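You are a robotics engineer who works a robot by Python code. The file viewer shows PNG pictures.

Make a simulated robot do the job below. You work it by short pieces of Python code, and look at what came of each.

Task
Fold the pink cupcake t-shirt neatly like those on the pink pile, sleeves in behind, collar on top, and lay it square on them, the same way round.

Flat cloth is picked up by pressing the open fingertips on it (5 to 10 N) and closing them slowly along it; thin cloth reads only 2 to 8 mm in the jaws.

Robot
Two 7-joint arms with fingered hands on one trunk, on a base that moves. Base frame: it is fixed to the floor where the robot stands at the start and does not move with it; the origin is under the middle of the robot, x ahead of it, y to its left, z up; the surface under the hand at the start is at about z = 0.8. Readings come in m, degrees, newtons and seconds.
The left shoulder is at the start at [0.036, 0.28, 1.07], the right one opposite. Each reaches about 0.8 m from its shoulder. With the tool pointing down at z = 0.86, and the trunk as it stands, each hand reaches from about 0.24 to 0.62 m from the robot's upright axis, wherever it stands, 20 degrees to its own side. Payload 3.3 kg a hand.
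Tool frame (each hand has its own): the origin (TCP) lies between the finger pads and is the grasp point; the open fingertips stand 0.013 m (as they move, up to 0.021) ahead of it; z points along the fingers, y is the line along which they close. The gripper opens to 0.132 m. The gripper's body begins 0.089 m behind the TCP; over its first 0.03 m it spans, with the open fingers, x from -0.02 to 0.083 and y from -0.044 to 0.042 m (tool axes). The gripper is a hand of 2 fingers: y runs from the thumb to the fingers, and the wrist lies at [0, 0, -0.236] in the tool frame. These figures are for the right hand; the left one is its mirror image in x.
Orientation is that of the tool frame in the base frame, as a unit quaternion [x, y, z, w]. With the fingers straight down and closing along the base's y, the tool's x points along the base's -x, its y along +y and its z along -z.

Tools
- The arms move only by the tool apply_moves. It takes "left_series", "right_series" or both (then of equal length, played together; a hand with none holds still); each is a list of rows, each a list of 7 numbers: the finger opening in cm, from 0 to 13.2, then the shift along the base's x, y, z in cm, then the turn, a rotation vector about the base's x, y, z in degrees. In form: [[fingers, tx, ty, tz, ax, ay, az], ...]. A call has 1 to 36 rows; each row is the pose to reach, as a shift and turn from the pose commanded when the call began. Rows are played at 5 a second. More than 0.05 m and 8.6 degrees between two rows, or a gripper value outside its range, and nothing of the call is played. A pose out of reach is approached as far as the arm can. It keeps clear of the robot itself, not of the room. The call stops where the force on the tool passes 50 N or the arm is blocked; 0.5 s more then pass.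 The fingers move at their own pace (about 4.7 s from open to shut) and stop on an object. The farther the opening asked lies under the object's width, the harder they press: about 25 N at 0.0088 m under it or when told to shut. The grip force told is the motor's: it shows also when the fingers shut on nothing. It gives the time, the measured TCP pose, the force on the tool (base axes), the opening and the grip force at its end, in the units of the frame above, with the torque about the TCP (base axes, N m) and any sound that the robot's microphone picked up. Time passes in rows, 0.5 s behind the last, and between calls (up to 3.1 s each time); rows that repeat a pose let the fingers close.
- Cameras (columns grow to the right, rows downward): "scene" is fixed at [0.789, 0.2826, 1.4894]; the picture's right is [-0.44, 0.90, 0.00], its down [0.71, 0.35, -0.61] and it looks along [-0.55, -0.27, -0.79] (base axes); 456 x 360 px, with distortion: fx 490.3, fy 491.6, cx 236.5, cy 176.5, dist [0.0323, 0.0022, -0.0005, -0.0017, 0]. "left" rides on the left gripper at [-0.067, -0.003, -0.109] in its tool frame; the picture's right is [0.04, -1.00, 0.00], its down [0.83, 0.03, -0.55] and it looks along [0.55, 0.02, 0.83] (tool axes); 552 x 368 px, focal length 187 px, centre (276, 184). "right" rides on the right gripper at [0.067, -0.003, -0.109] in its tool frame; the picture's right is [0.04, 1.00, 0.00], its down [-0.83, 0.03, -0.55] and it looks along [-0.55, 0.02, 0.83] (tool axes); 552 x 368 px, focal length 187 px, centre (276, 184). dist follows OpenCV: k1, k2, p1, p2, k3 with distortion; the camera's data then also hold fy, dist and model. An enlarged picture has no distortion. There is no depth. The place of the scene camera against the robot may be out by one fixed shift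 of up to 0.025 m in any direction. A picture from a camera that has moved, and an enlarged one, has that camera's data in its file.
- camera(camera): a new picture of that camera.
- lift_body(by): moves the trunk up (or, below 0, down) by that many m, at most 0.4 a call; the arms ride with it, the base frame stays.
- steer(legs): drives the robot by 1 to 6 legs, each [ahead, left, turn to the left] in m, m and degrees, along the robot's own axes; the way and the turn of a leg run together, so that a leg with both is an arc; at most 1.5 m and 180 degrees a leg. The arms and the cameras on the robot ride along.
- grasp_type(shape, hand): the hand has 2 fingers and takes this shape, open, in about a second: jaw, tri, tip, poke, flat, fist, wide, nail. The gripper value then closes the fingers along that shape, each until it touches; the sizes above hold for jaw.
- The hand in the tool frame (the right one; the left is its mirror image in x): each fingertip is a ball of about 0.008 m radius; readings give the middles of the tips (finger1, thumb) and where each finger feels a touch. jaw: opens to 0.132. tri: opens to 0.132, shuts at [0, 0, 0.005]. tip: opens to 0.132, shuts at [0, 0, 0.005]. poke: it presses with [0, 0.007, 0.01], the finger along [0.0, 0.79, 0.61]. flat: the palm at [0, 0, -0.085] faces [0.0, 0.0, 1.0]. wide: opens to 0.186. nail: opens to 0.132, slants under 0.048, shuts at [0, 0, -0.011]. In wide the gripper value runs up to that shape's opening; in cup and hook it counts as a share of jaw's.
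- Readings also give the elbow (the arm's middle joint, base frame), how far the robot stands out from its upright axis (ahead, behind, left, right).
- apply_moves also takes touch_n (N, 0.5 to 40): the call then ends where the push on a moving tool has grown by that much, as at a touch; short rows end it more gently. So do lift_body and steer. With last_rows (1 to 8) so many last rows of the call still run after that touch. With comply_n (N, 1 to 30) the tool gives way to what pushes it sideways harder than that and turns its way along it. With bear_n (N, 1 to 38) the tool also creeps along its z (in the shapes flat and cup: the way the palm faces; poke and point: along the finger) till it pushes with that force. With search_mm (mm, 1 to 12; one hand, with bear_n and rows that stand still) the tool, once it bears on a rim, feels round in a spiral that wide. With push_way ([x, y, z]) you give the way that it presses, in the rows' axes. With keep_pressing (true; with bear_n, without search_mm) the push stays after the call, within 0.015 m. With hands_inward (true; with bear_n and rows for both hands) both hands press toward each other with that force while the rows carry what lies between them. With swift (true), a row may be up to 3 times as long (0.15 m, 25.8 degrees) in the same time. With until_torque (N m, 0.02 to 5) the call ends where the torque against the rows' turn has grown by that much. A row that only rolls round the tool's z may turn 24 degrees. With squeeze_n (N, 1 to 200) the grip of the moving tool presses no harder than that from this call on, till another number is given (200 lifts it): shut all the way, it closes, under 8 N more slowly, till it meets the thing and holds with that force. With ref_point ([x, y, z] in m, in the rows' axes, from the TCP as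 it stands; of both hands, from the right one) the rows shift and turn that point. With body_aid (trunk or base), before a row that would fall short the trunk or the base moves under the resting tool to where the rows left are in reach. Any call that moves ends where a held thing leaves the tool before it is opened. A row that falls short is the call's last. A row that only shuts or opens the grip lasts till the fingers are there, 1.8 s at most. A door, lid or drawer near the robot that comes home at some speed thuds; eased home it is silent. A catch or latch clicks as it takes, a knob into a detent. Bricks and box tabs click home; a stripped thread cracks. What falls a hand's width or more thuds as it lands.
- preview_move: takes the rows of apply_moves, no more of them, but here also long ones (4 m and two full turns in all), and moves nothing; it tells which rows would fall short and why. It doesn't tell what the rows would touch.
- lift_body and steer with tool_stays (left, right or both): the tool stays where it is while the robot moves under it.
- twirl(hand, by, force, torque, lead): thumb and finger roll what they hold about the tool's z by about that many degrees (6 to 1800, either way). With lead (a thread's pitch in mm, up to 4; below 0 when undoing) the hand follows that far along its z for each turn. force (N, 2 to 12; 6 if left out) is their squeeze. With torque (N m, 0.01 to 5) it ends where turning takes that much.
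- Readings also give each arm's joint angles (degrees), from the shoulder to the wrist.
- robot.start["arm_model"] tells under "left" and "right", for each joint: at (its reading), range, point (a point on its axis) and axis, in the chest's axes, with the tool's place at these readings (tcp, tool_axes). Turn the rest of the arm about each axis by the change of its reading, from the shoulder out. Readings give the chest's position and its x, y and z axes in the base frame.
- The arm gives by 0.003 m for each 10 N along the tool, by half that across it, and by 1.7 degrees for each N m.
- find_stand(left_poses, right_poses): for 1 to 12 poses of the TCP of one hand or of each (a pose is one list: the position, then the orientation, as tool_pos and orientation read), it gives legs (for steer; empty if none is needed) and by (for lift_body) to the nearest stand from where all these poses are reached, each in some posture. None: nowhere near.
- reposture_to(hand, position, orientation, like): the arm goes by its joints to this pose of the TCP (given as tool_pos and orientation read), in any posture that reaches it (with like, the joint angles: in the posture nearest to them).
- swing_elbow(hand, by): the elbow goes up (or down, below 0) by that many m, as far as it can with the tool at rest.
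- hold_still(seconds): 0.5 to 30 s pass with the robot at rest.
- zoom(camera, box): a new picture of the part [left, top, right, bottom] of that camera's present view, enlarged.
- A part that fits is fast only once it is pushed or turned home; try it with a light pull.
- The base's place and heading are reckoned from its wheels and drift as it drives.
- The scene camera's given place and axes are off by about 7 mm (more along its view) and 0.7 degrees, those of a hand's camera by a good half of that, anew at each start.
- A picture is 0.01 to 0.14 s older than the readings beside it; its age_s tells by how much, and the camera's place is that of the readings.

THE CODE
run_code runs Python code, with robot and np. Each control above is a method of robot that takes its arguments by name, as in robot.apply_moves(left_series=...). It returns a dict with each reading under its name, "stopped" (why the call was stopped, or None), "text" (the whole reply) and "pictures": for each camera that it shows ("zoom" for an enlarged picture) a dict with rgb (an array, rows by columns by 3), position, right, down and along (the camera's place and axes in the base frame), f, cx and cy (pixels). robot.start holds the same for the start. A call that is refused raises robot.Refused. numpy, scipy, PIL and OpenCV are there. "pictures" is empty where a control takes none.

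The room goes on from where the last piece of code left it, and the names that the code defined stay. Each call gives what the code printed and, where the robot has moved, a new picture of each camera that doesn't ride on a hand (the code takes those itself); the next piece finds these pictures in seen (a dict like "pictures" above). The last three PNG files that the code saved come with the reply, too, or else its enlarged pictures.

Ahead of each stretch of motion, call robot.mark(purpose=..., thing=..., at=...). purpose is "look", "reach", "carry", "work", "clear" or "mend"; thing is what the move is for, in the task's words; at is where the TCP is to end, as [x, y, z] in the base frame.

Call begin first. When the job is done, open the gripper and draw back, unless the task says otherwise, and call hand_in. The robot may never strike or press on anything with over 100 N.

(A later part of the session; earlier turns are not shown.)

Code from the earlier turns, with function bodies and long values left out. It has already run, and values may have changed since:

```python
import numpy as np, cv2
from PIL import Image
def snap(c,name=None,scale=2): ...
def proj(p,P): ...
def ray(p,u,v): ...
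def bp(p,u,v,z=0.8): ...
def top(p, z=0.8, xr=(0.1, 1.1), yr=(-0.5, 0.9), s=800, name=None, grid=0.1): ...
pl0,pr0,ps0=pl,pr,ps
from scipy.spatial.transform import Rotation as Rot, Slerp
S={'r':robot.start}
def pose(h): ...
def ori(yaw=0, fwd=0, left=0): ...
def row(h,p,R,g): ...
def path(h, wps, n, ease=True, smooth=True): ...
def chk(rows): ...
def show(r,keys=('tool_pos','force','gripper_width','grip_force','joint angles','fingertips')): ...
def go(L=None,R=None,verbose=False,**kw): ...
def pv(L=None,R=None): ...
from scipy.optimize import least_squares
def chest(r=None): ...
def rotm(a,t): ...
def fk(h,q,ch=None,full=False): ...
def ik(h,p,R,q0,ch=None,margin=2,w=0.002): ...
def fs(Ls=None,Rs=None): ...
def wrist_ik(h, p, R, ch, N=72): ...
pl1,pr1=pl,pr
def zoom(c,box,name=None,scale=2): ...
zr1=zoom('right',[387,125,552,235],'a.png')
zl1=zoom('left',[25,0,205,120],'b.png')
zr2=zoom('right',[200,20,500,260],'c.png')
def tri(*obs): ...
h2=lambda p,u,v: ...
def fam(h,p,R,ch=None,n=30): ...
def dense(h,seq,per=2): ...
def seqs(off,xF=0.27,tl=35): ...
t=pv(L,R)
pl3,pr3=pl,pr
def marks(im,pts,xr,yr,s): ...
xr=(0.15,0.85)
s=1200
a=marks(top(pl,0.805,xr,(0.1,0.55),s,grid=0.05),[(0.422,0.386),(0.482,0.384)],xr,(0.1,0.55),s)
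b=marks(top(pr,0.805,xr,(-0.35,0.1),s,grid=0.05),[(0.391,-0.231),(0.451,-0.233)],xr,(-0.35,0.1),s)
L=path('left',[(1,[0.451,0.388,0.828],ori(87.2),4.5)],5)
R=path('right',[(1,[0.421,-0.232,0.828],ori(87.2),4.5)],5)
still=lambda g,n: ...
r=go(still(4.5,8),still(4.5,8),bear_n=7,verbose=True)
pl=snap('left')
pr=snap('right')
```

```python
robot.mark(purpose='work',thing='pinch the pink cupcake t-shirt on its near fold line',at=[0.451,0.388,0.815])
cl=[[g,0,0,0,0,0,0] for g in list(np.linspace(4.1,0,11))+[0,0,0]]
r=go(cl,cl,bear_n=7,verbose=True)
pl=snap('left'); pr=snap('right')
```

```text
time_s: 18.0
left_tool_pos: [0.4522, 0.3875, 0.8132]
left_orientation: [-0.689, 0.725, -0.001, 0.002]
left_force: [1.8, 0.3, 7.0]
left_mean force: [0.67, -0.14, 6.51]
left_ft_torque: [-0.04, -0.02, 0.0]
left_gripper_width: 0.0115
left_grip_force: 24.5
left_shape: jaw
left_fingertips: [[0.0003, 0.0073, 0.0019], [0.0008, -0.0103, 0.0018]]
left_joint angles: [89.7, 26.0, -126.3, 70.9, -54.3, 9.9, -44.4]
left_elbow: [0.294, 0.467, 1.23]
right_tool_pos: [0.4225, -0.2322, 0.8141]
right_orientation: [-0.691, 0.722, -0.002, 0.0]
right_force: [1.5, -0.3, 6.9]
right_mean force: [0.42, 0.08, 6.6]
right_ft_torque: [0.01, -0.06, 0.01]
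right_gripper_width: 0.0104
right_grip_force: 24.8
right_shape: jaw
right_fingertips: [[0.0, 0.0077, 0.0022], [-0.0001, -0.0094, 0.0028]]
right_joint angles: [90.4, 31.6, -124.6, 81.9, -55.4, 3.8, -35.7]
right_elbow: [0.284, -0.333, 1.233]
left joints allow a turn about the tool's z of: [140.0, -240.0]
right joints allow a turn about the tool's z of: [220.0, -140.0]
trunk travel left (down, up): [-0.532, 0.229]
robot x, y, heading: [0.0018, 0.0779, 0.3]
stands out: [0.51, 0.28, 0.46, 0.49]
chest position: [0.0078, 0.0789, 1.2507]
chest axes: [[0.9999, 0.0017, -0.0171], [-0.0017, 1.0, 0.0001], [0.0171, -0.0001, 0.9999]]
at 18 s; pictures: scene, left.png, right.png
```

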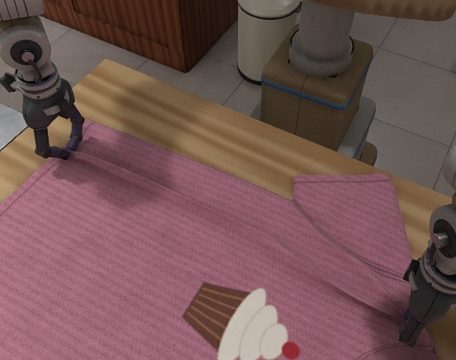

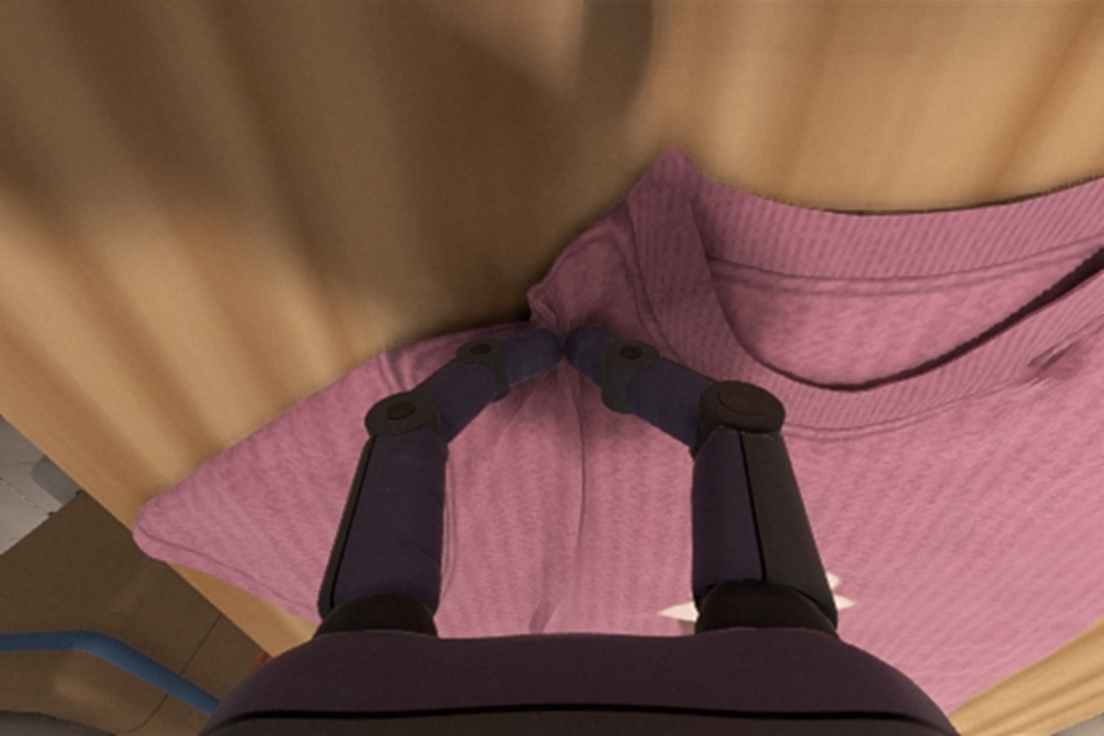

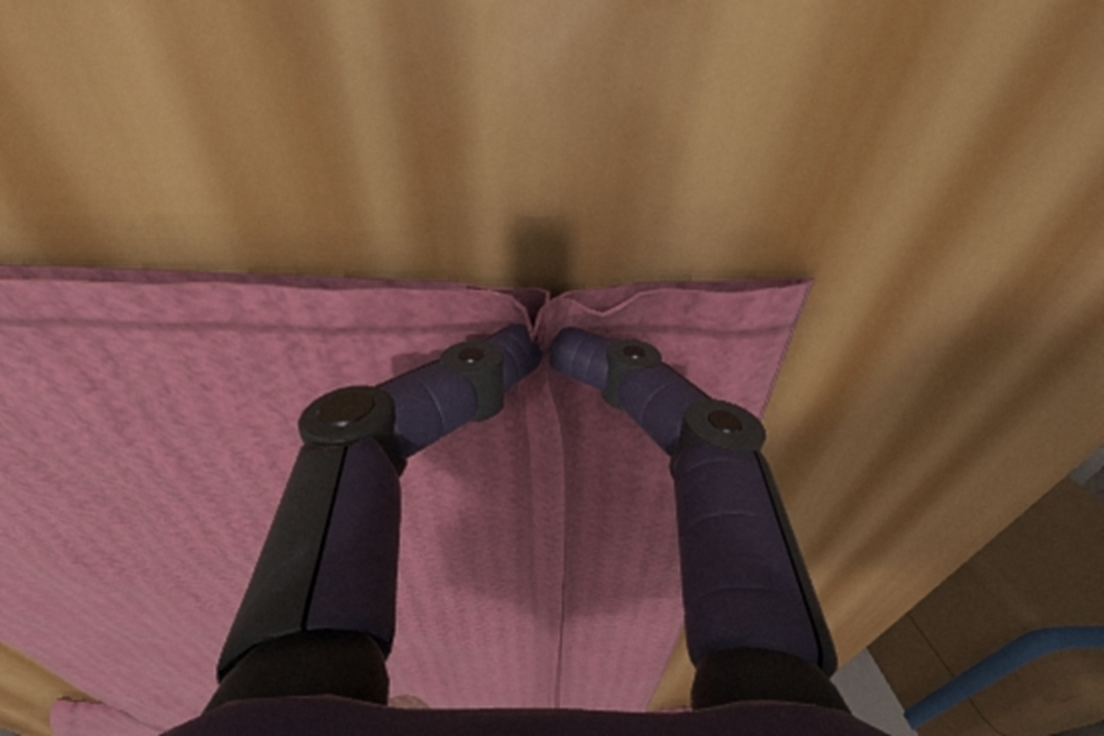

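```python
robot.mark(purpose='work',thing='fold the near side and sleeve of the t-shirt in behind',at=[0.56,0.385,1.09])
L=path('left',[(1,[0.455,0.3885,0.93],ori(87.2),0)],7)
R=path('right',[(1,[0.428,-0.2335,0.93],ori(87.2),0)],7)
r=go(L,R)
pl=snap('left'); pr=snap('right'); ps=snap('scene')
```

```text
t 20.0 stopped None
left {'tool_pos': [0.4541, 0.3887, 0.9267], 'force': [0.1, -0.7, -0.7], 'gripper_width': 0.0109, 'grip_force': 24.8, 'joint angles': [104.8, 30.4, -122.0, 81.0, -67.2, 15.7, -42.2], 'fingertips': [[0.0003, 0.0073, 0.0019], [0.0004, -0.0089, 0.0023]]} z-axis [-0.01  0.   -1.  ]
right {'tool_pos': [0.4265, -0.2337, 0.9279], 'force': [0.1, 0.9, -0.1], 'gripper_width': 0.0104, 'grip_force': 24.7, 'joint angles': [105.3, 35.8, -119.5, 90.8, -69.0, 11.7, -32.9], 'fingertips': [[0.0, 0.0077, 0.0022], [-0.0001, -0.0094, 0.0028]]} z-axis [-0.01  0.   -1.  ]
at 21 s; pictures: scene, left.png, right.png, scene.png
```

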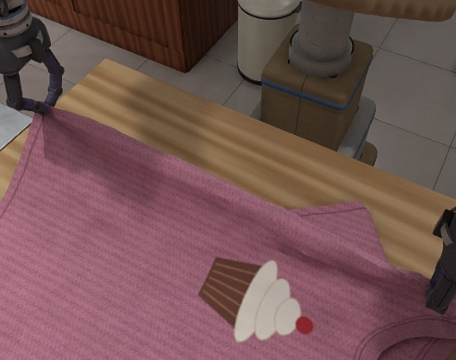

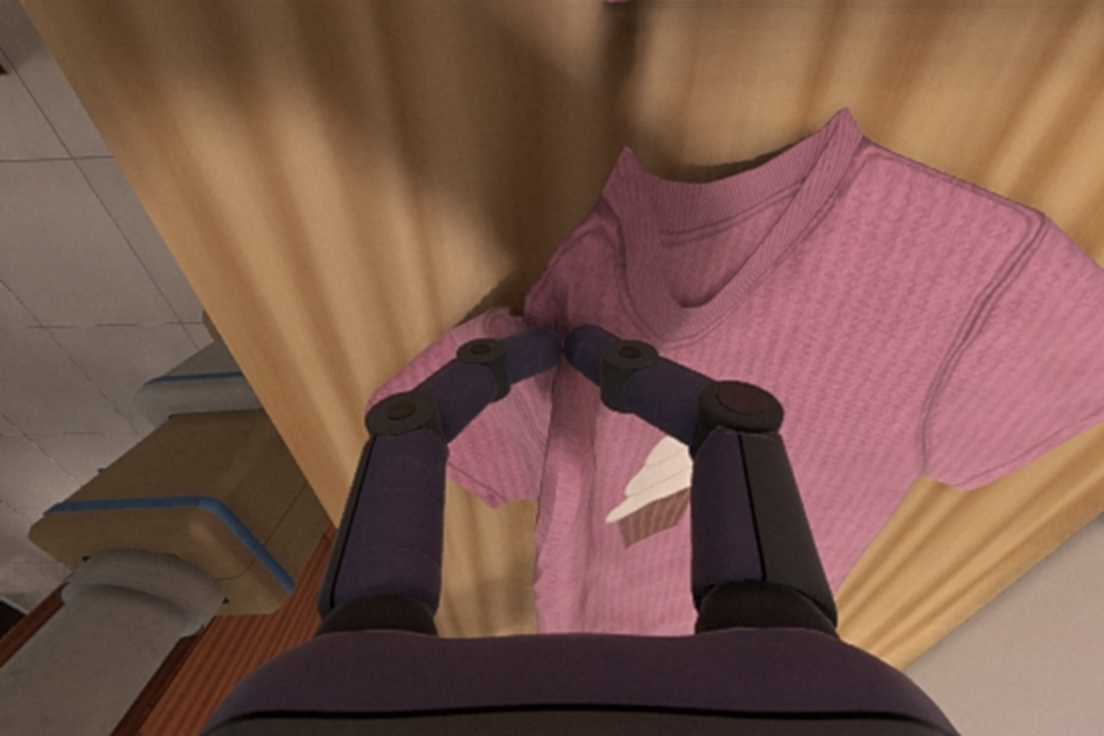

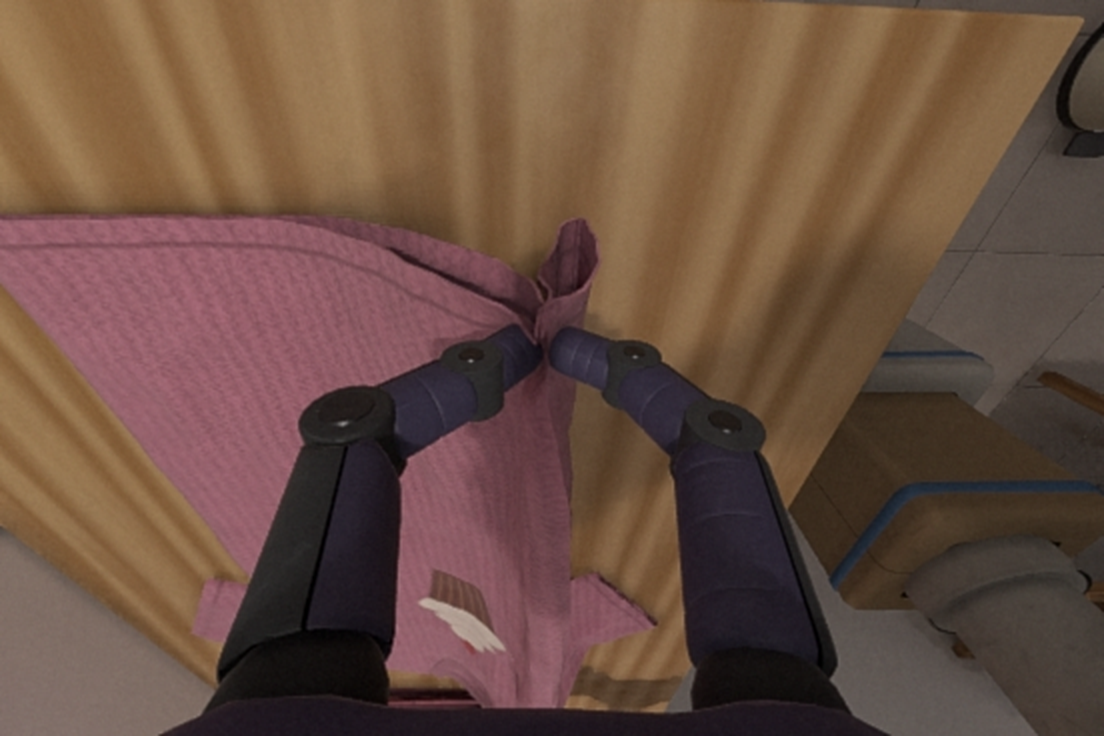

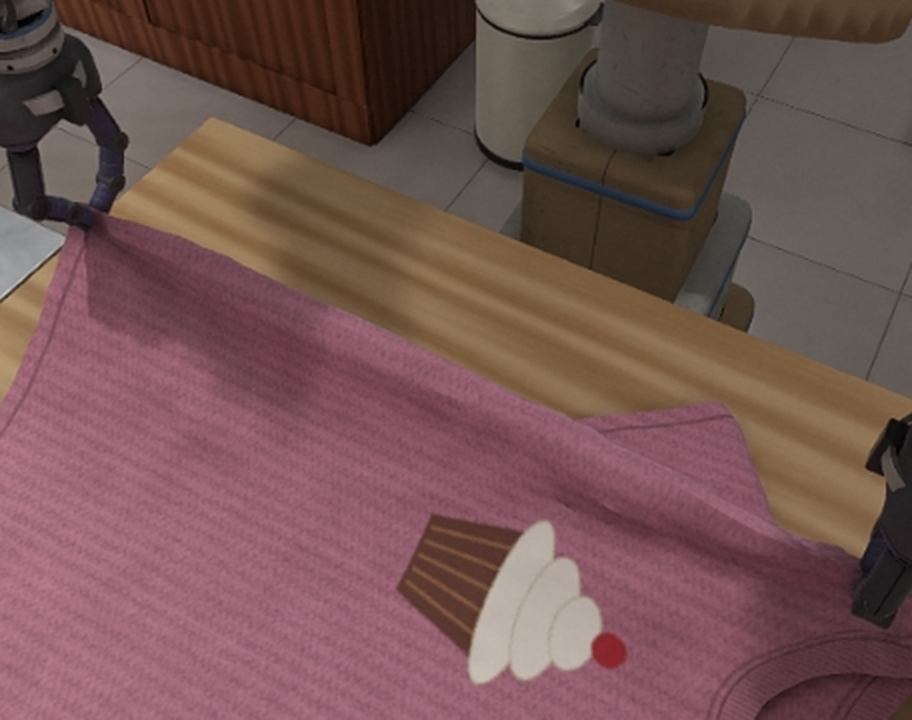

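```python
L=path('left',[(0.55,[0.46,0.3885,1.06],ori(87.2,6),0),(1,[0.555,0.3885,1.085],ori(87.2,18),0)],10)
R=path('right',[(0.55,[0.44,-0.2345,1.06],ori(87.2,6),0),(1,[0.54,-0.2345,1.085],ori(87.2,18),0)],10)
print(chk(L),chk(R)); t=pv(L,R)
if 'short' not in t['text']:
    r=go(L,R)
    pl=snap('left'); pr=snap('right'); ps=snap('scene')
```

```text
(np.float64(2.95), np.float64(3.09)) (np.float64(2.93), np.float64(3.09))
every row is in reach
left fingertips at the last pose, as now bent (base frame): [[0.549, 0.389, 1.081], [0.564, 0.388, 1.086]]
right fingertips at the last pose, as now bent (base frame): [[0.533, -0.234, 1.079], [0.549, -0.235, 1.085]]
t 23.4 stopped None
left {'tool_pos': [0.5546, 0.3885, 1.0855], 'force': [-0.2, -0.8, -1.6], 'gripper_width': 0.0106, 'grip_force': 25.1, 'joint angles': [122.2, 26.0, -123.3, 71.7, -67.4, 19.5, -47.0], 'fingertips': [[0.0003, 0.0073, 0.0019], [0.0004, -0.0089, 0.0023]]} z-axis [ 0.31  0.   -0.95]
right {'tool_pos': [0.5406, -0.235, 1.0852], 'force': [0.5, 0.5, -0.1], 'gripper_width': 0.0101, 'grip_force': 24.8, 'joint angles': [124.6, 29.3, -124.4, 78.8, -66.4, 18.0, -38.0], 'fingertips': [[0.0001, 0.0073, 0.0027], [0.0001, -0.0095, 0.0029]]} z-axis [ 0.31 -0.   -0.95]
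at 25 s; pictures: scene, left.png, right.png, scene.png
```

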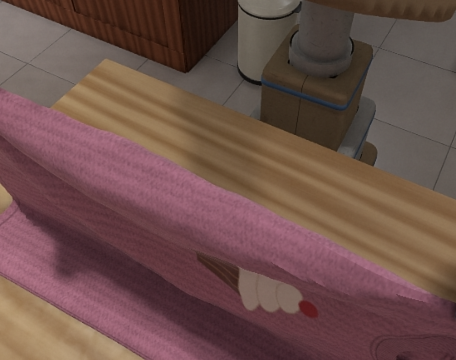

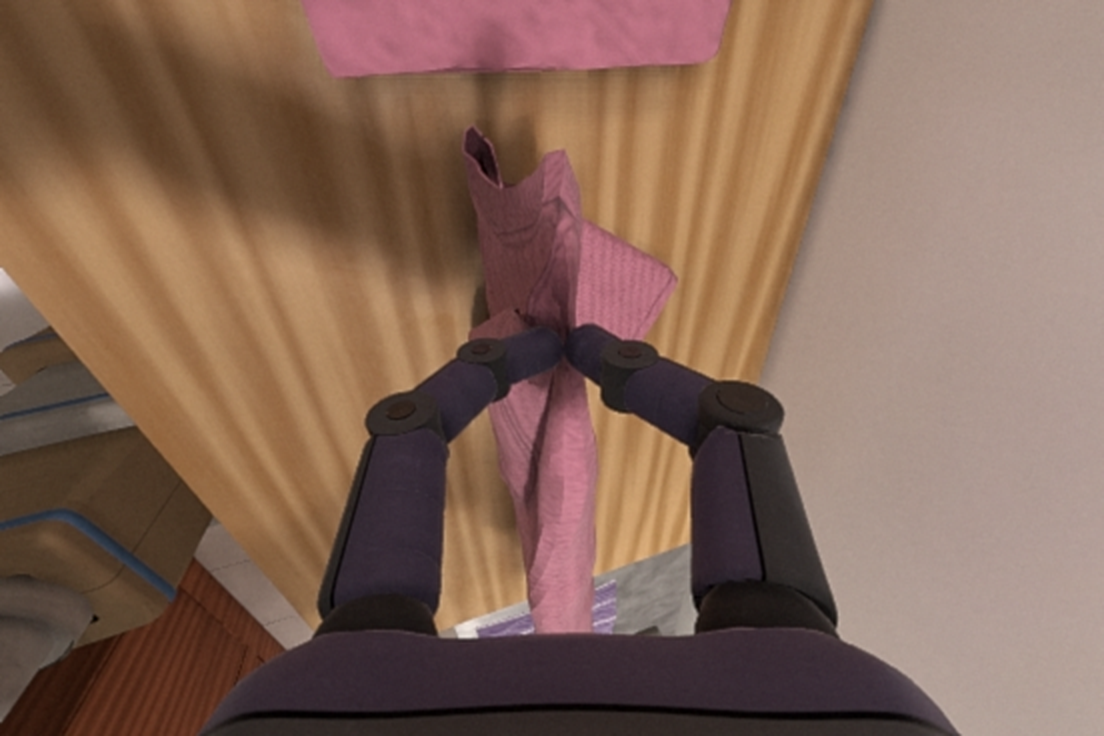

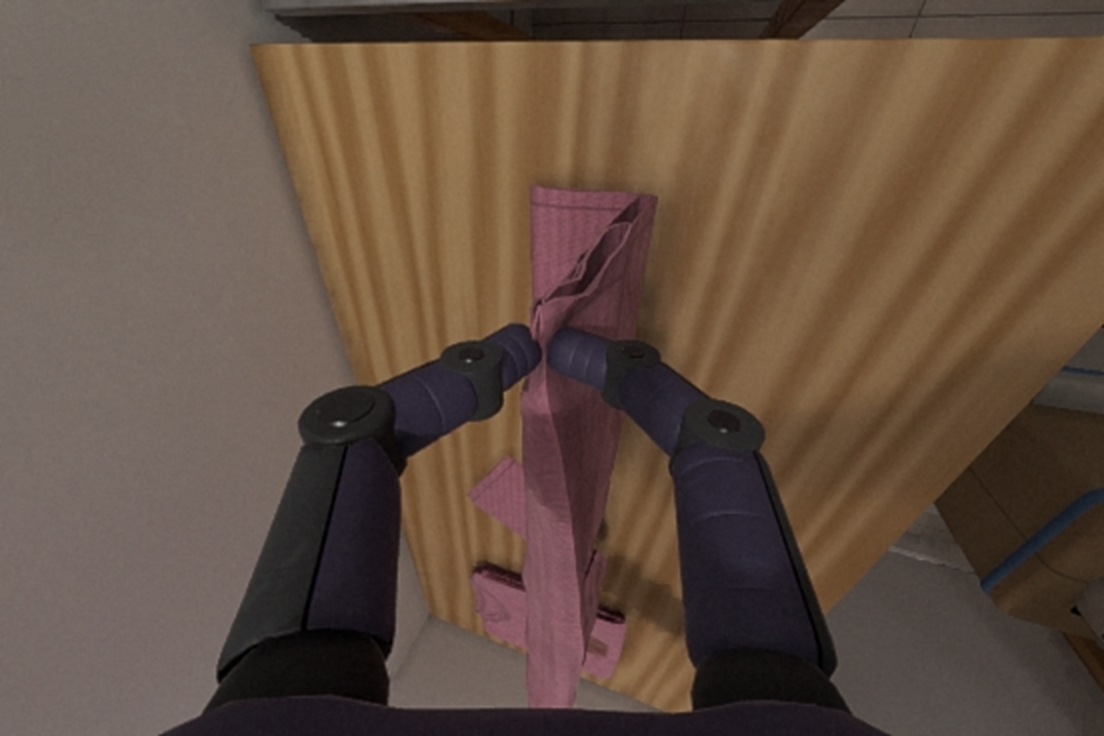

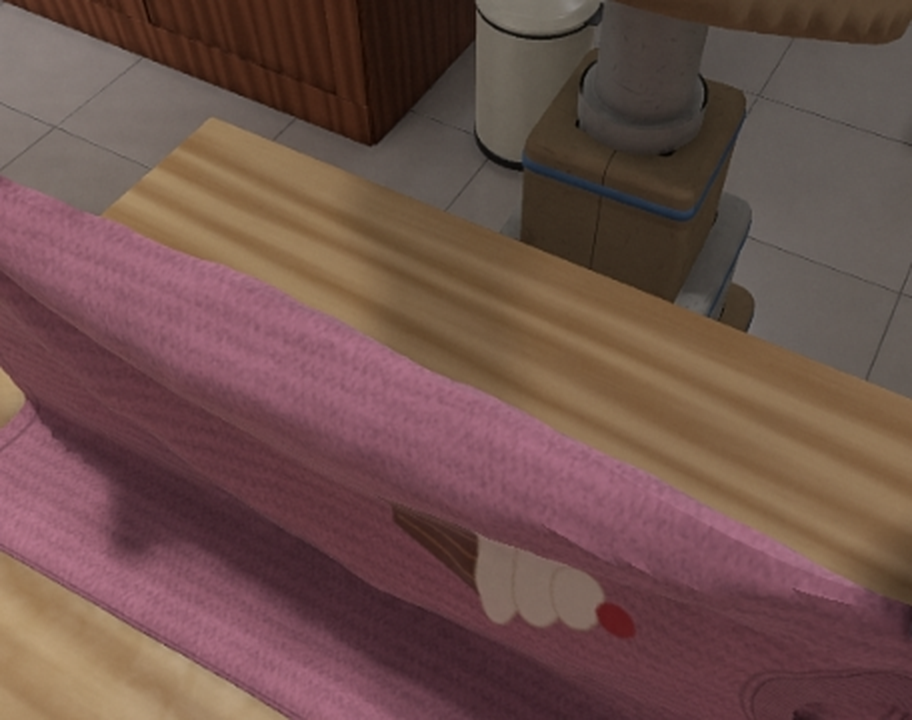

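```python
z1=zoom('left',[190,150,370,320],'a.png'); z2=zoom('right',[200,200,380,360],'b.png'); z3=zoom('right',[220,80,355,200],'c.png')
```

```text
at 25 s; pictures: a.png, b.png, c.png
```

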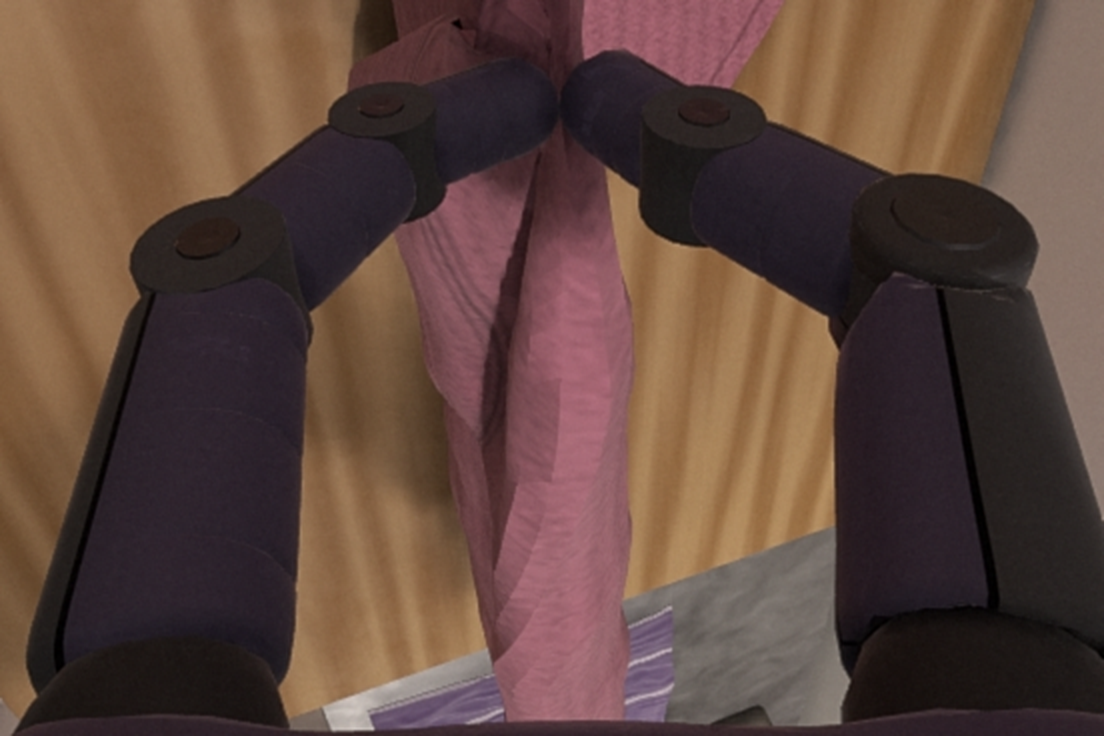

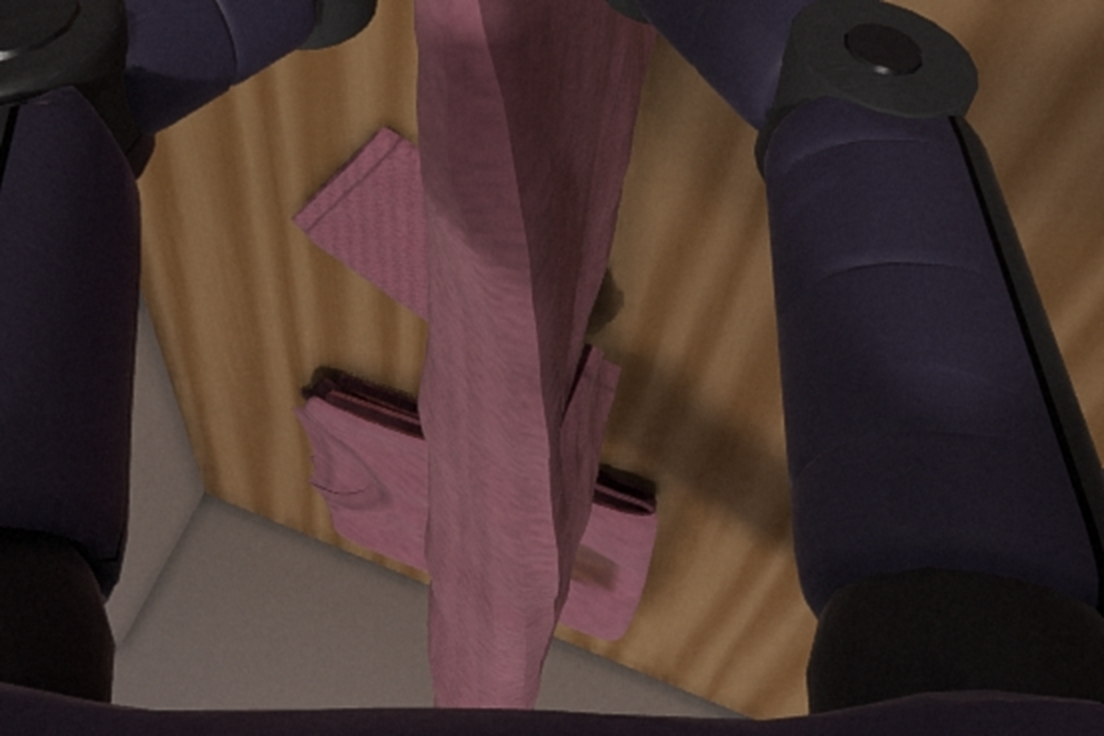

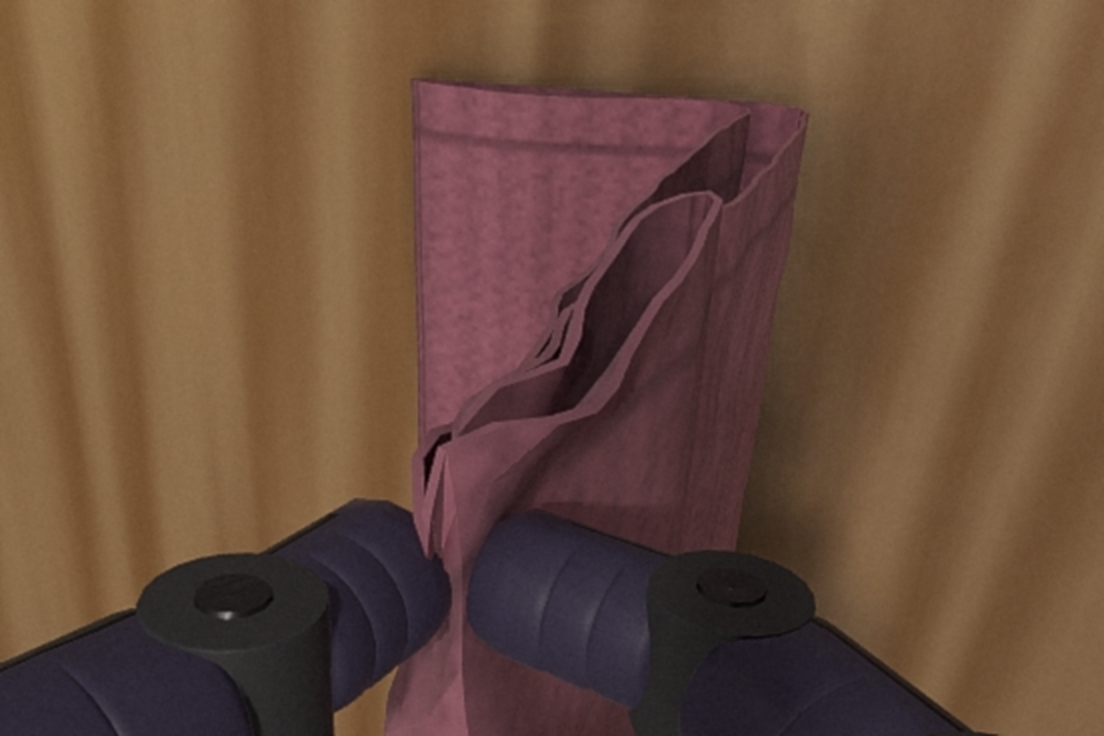

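```python
print(bp(z3,414/2,79/2,0.804),bp(z3,805/2,112/2,0.804),bp(pl,677/2,279/2,0.804),bp(z2,293/2,219/2,0.804),bp(z2,387/2,128/2,0.804))
print('pile R edge',bp(pl,333/2,76/2,0.833),bp(pl,712/2,63/2,0.833))
L=path('left',[(0.14,[0.535,0.390,1.04],ori(88,18),0),(0.85,[0.315,0.390,0.848],ori(88,20),0),(1,[0.268,0.390,0.826],ori(88,20),0)],20,smooth=False)
R=path('right',[(0.14,[0.52,-0.237,1.04],ori(88,18),0),(0.85,[0.297,-0.237,0.848],ori(88,20),0),(1,[0.250,-0.237,0.826],ori(88,20),0)],20,smooth=False)
print(chk(L),chk(R)); t=pv(L,R)
```

```text
[ 0.65507439 -0.24810686  0.804     ] [ 0.53043836 -0.24337224  0.804     ] [0.8005857  0.27647242 0.804     ] [0.80349521 0.28464687 0.804     ] [0.70933314 0.14911089 0.804     ]
pile R edge [0.4868662  0.49572773 0.833     ] [0.79544909 0.48495852 0.833     ]
(np.float64(2.52), np.float64(0.31)) (np.float64(2.54), np.float64(0.2))
every row is in reach
left fingertips at the last pose, as now bent (base frame): [[0.262, 0.39, 0.821], [0.277, 0.39, 0.827]]
right fingertips at the last pose, as now bent (base frame): [[0.244, -0.236, 0.82], [0.26, -0.237, 0.826]]
at 25 s; pictures: scene
```

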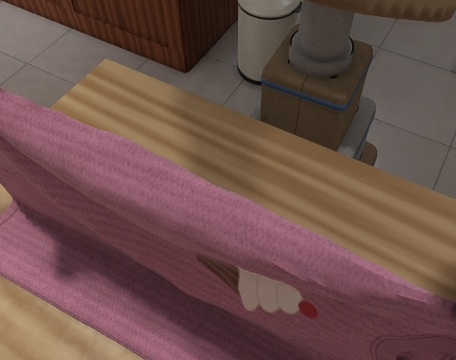

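```python
robot.mark(purpose='work',thing='fold the near side and sleeve of the t-shirt in behind',at=[0.268,0.39,0.826])
r=go(L,R)
pl=snap('left'); pr=snap('right'); ps=snap('scene')
```

```text
t 29.8 stopped None
left {'tool_pos': [0.2675, 0.3903, 0.8262], 'force': [0.4, -0.6, -0.9], 'gripper_width': 0.0106, 'grip_force': 25.7, 'joint angles': [78.6, 57.1, -122.8, 136.5, -51.7, -53.7, -26.9], 'fingertips': [[0.0003, 0.0073, 0.0019], [0.0004, -0.0089, 0.0023]]} z-axis [ 0.34 -0.   -0.94]
right {'tool_pos': [0.2487, -0.2366, 0.8257], 'force': [0.9, 0.5, 0.0], 'gripper_width': 0.0101, 'grip_force': 25.2, 'joint angles': [77.6, 59.1, -125.3, 139.2, -49.3, -57.3, -24.3], 'fingertips': [[-0.0003, 0.0072, 0.0022], [0.0001, -0.0095, 0.0029]]} z-axis [ 0.34 -0.   -0.94]
at 30 s; pictures: scene, left.png, right.png, scene.png
```

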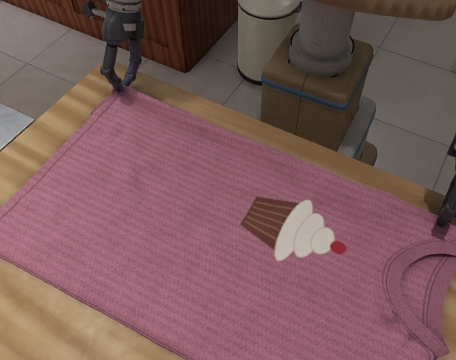

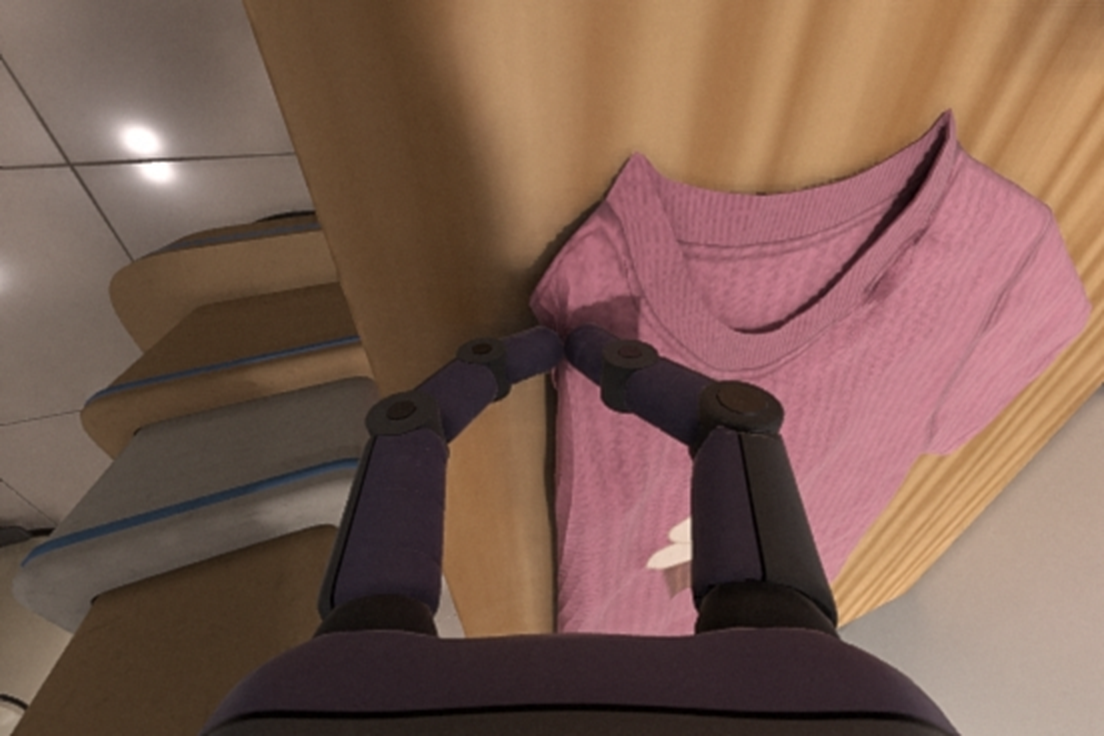

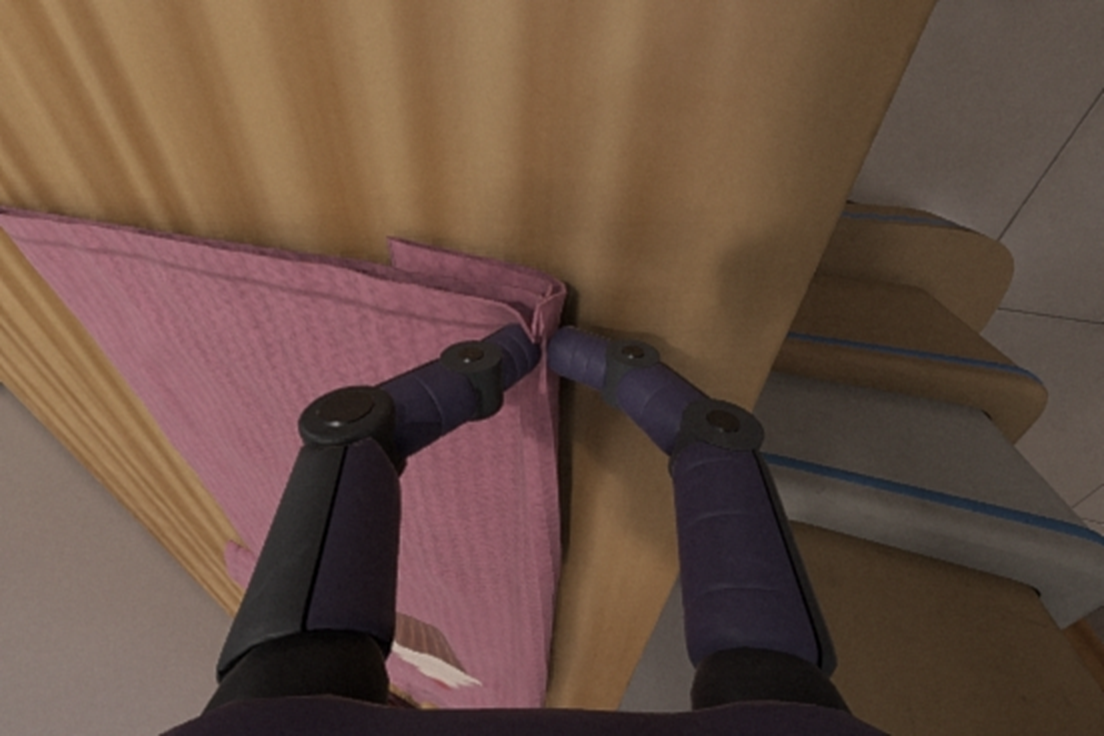

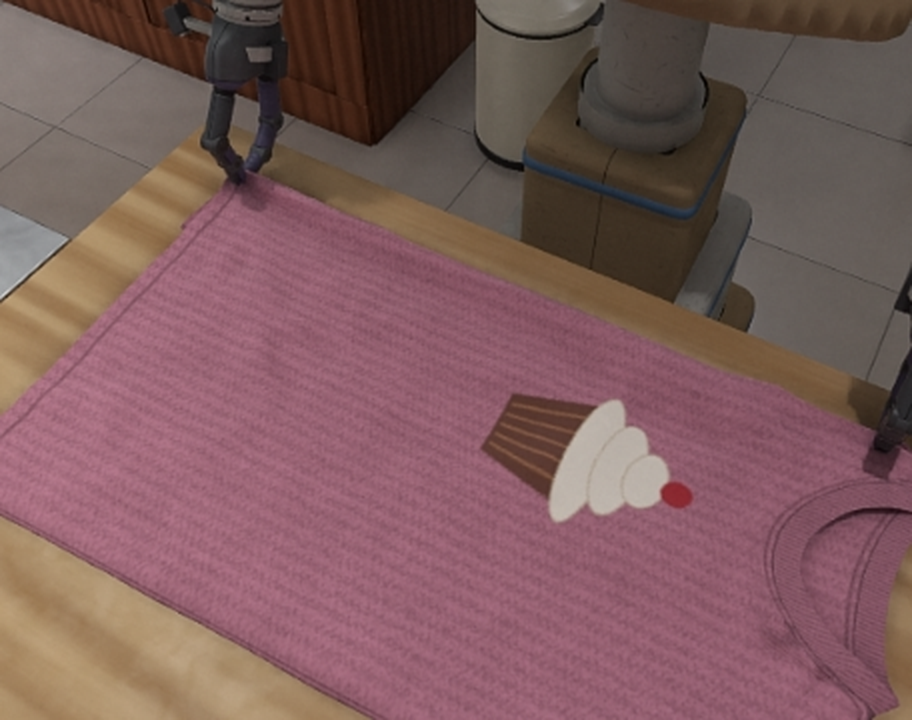

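```python
# calibrate scene camera from the first picture (pixel coords of the 2x picture)
obs=[((199,224),(0.3105,-0.2492,0.803)),((592,397),(0.329,0.170,0.804)),((592,348),(0.279,0.155,0.804)),((846,557),(0.378,0.396,0.804)),((396,579),(0.546,0.106,0.805)),((350,651),(0.606,0.104,0.805)),((211,118),(0.174,-0.339,0.80)),((781,343),(0.207,0.289,0.803))]
def fixcam(p,x):
    q=dict(p); Rr=Rot.from_rotvec(x[3:]); q['position']=p['position']+x[:3]
    for k in('right','down','along'): q[k]=Rr.apply(p[k])
    return q
def f(x):
    q=fixcam(ps0,x); e=[]
    for (u,v),P in obs:
        a,b,_=proj(q,P); e+=[(a-u/2)/1.5,(b-v/2)/1.5]
    return np.r_[e,x[:3]/0.015,x[3:]/np.radians(0.7)]
s=least_squares(f,np.zeros(6)); XS=s.x; print(XS.round(4),s.fun.round(1))
ps=fixcam(robot.camera(camera='scene')['pictures']['scene'],XS)
top(ps,0.806,(0.15,0.8),(-0.35,0.5),1200,'a.png',0.05)
```

```text
[ 0.0026  0.0211 -0.0106 -0.01   -0.0051  0.013 ] [ 0.1 -0.3 -0.1 -0.2  2.1 -0.   0.6  0.1  0.1  0.4  0.4 -0.2 -0.8 -0.4
 -2.6  0.6  0.2  1.4 -0.7 -0.8 -0.4  1.1]
at 30 s; pictures: a.png
```

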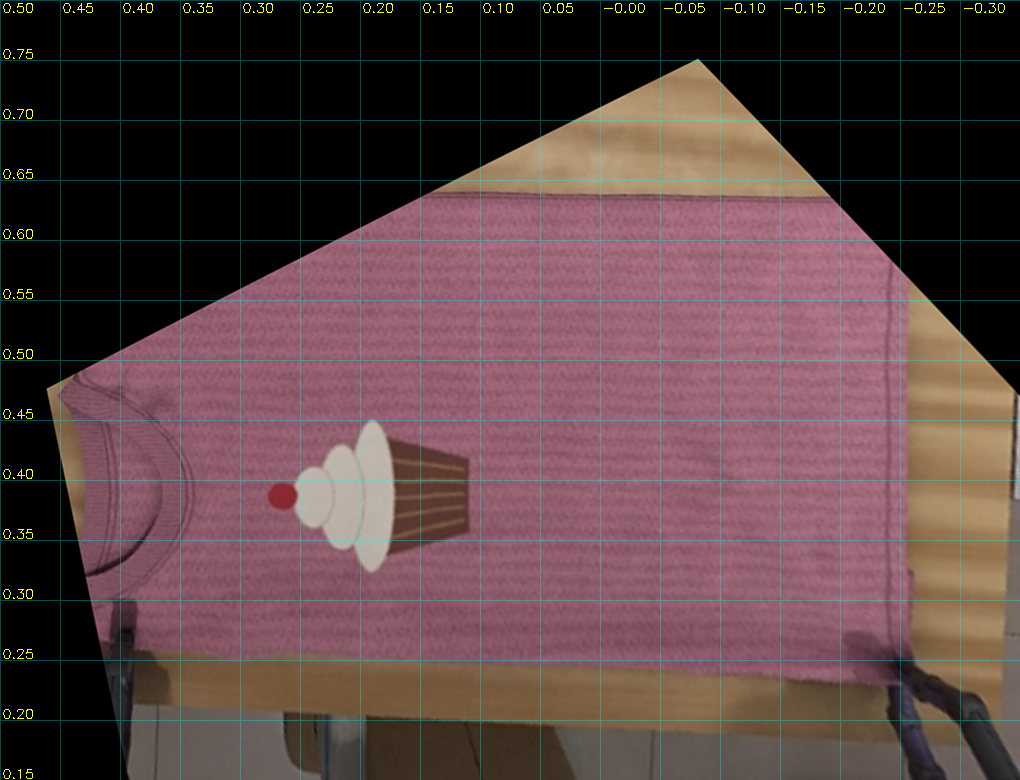

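```python
robot.mark(purpose='clear',thing='pink cupcake t-shirt, near fold',at=[0.268,0.39,0.87])
pL,pR=pose('left')[0],pose('right')[0]
def rel(h,d,R,g): return row(h,pose(h)[0]+np.array(d),R,g)
L=[rel('left',[0,0,z],ori(88,a),g) for z,a,g in [(0,20,1.5),(0,20,2.2),(0.001,20,2.8),(0.003,19,3.4),(0.008,17,4),(0.018,14,4.5),(0.032,10,4.5),(0.045,7,4.5)]]
R=[rel('right',[0,0,z],ori(88,a),g) for z,a,g in [(0,20,1.5),(0,20,2.2),(0.001,20,2.8),(0.003,19,3.4),(0.008,17,4),(0.018,14,4.5),(0.032,10,4.5),(0.045,7,4.5)]]
t=pv(L,R)
if 'short' not in t['text']:
    r=go(L,R)
    pl=snap('left'); pr=snap('right'); ps=snap('scene')
```

```text
every row is in reach
left fingertips at the last pose, as now bent (base frame): [[0.261, 0.39, 0.868], [0.277, 0.39, 0.87]]
right fingertips at the last pose, as now bent (base frame): [[0.242, -0.237, 0.867], [0.259, -0.237, 0.868]]
t 33.0 stopped None
left {'tool_pos': [0.2677, 0.3899, 0.8698], 'force': [0.4, -0.4, -0.7], 'gripper_width': 0.0442, 'grip_force': 0.0, 'joint angles': [93.7, 52.8, -119.2, 136.6, -68.2, -25.0, -12.6], 'fingertips': [[-0.0005, 0.0301, 0.0049], [-0.0003, -0.0312, 0.0047]]} z-axis [ 0.12  0.   -0.99]
right {'tool_pos': [0.2492, -0.2363, 0.8709], 'force': [-0.2, 0.2, 0.0], 'gripper_width': 0.0448, 'grip_force': 0.0, 'joint angles': [95.2, 54.5, -122.5, 140.6, -67.4, -27.1, -7.2], 'fingertips': [[0.0004, 0.0312, 0.0045], [-0.0009, -0.0313, 0.0048]]} z-axis [ 0.12  0.   -0.99]
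at 33 s; pictures: scene, left.png, right.png, scene.png
```

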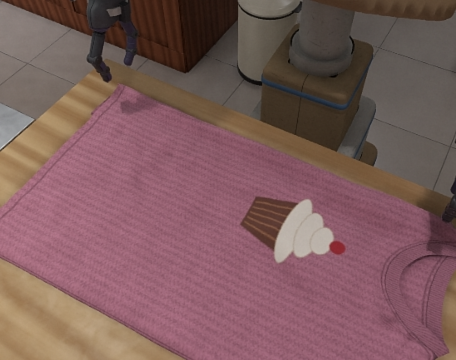

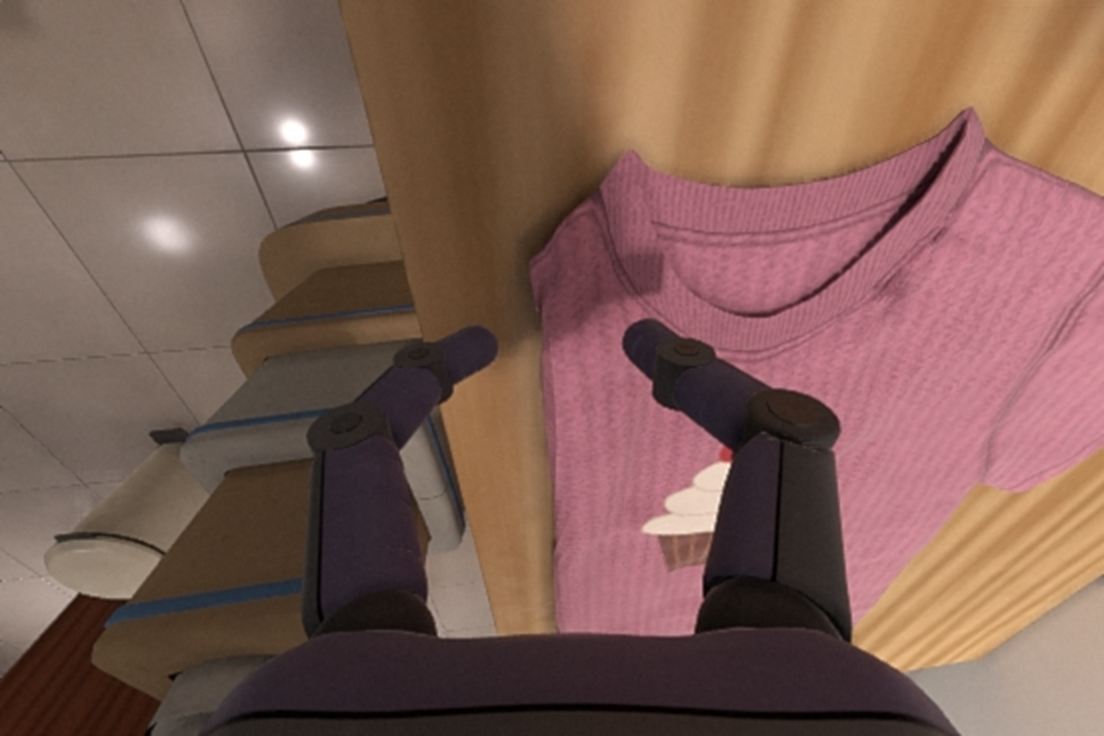

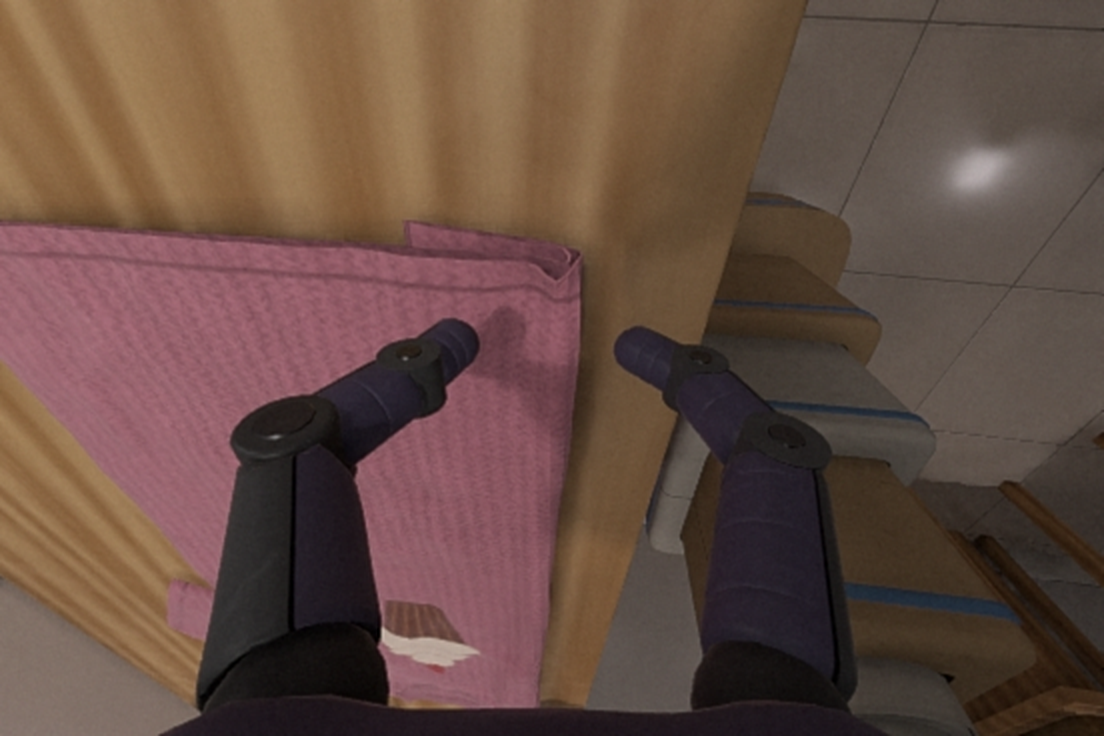

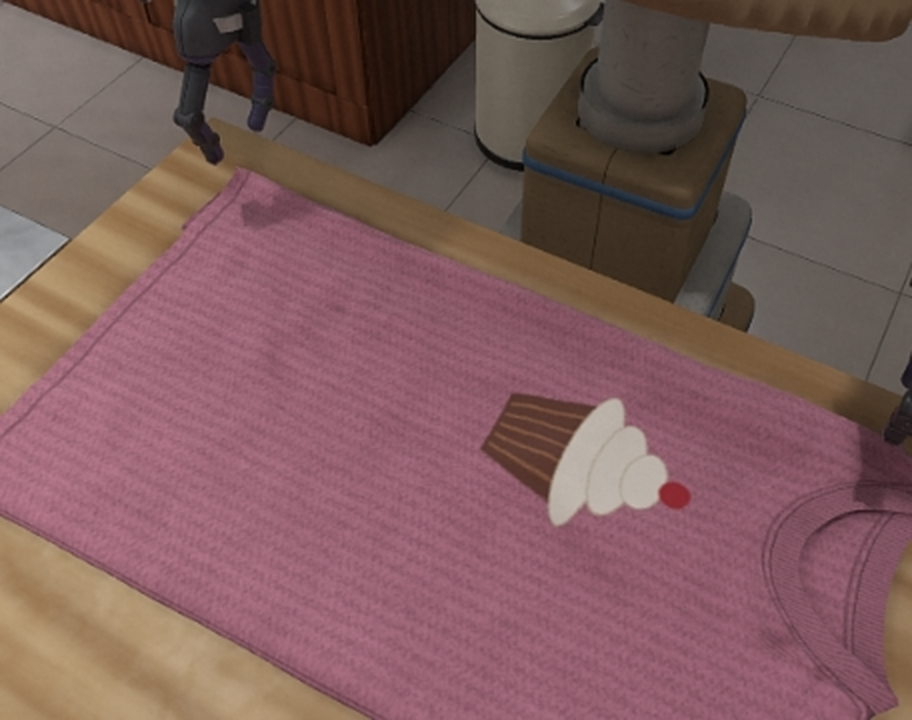

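```python
for n,(u,v) in dict(foldS=(531,262),foldS2=(545,340),foldM=(553,560),neckN=(631,150),neckF=(970,107),seamN=(600,188),seamF=(986,140),sh=(1104,197),armF=(984,484)).items(): print(n,bp(pl,u/2,v/2,0.808).round(3))
for n,(u,v) in dict(foldH=(581,252),f2=(575,380),f3=(552,550),flap=(408,221),hem0=(0,223),hem1=(300,240),far=(0,365)).items(): print(n,bp(pr,u/2,v/2,0.806).round(3))
ps=fixcam(robot.camera(camera='scene')['pictures']['scene'],XS)
top(ps,0.808,(0.15,0.8),(-0.35,0.5),1200,'a.png',0.05)
```

```text
foldS [0.266 0.404 0.808]
foldS2 [0.269 0.362 0.808]
foldM [0.257 0.157 0.808]
neckN [0.311 0.445 0.808]
neckF [0.459 0.448 0.808]
seamN [0.298 0.432 0.808]
seamF [0.474 0.435 0.808]
sh [0.559 0.403 0.808]
armF [0.637 0.165 0.808]
foldH [ 0.243 -0.252  0.806]
f2 [ 0.243 -0.18   0.806]
f3 [ 0.254 -0.008  0.806]
flap [ 0.324 -0.263  0.806]
hem0 [ 0.553 -0.253  0.806]
hem1 [ 0.382 -0.252  0.806]
far [ 0.646 -0.155  0.806]
at 33 s; pictures: a.png
```

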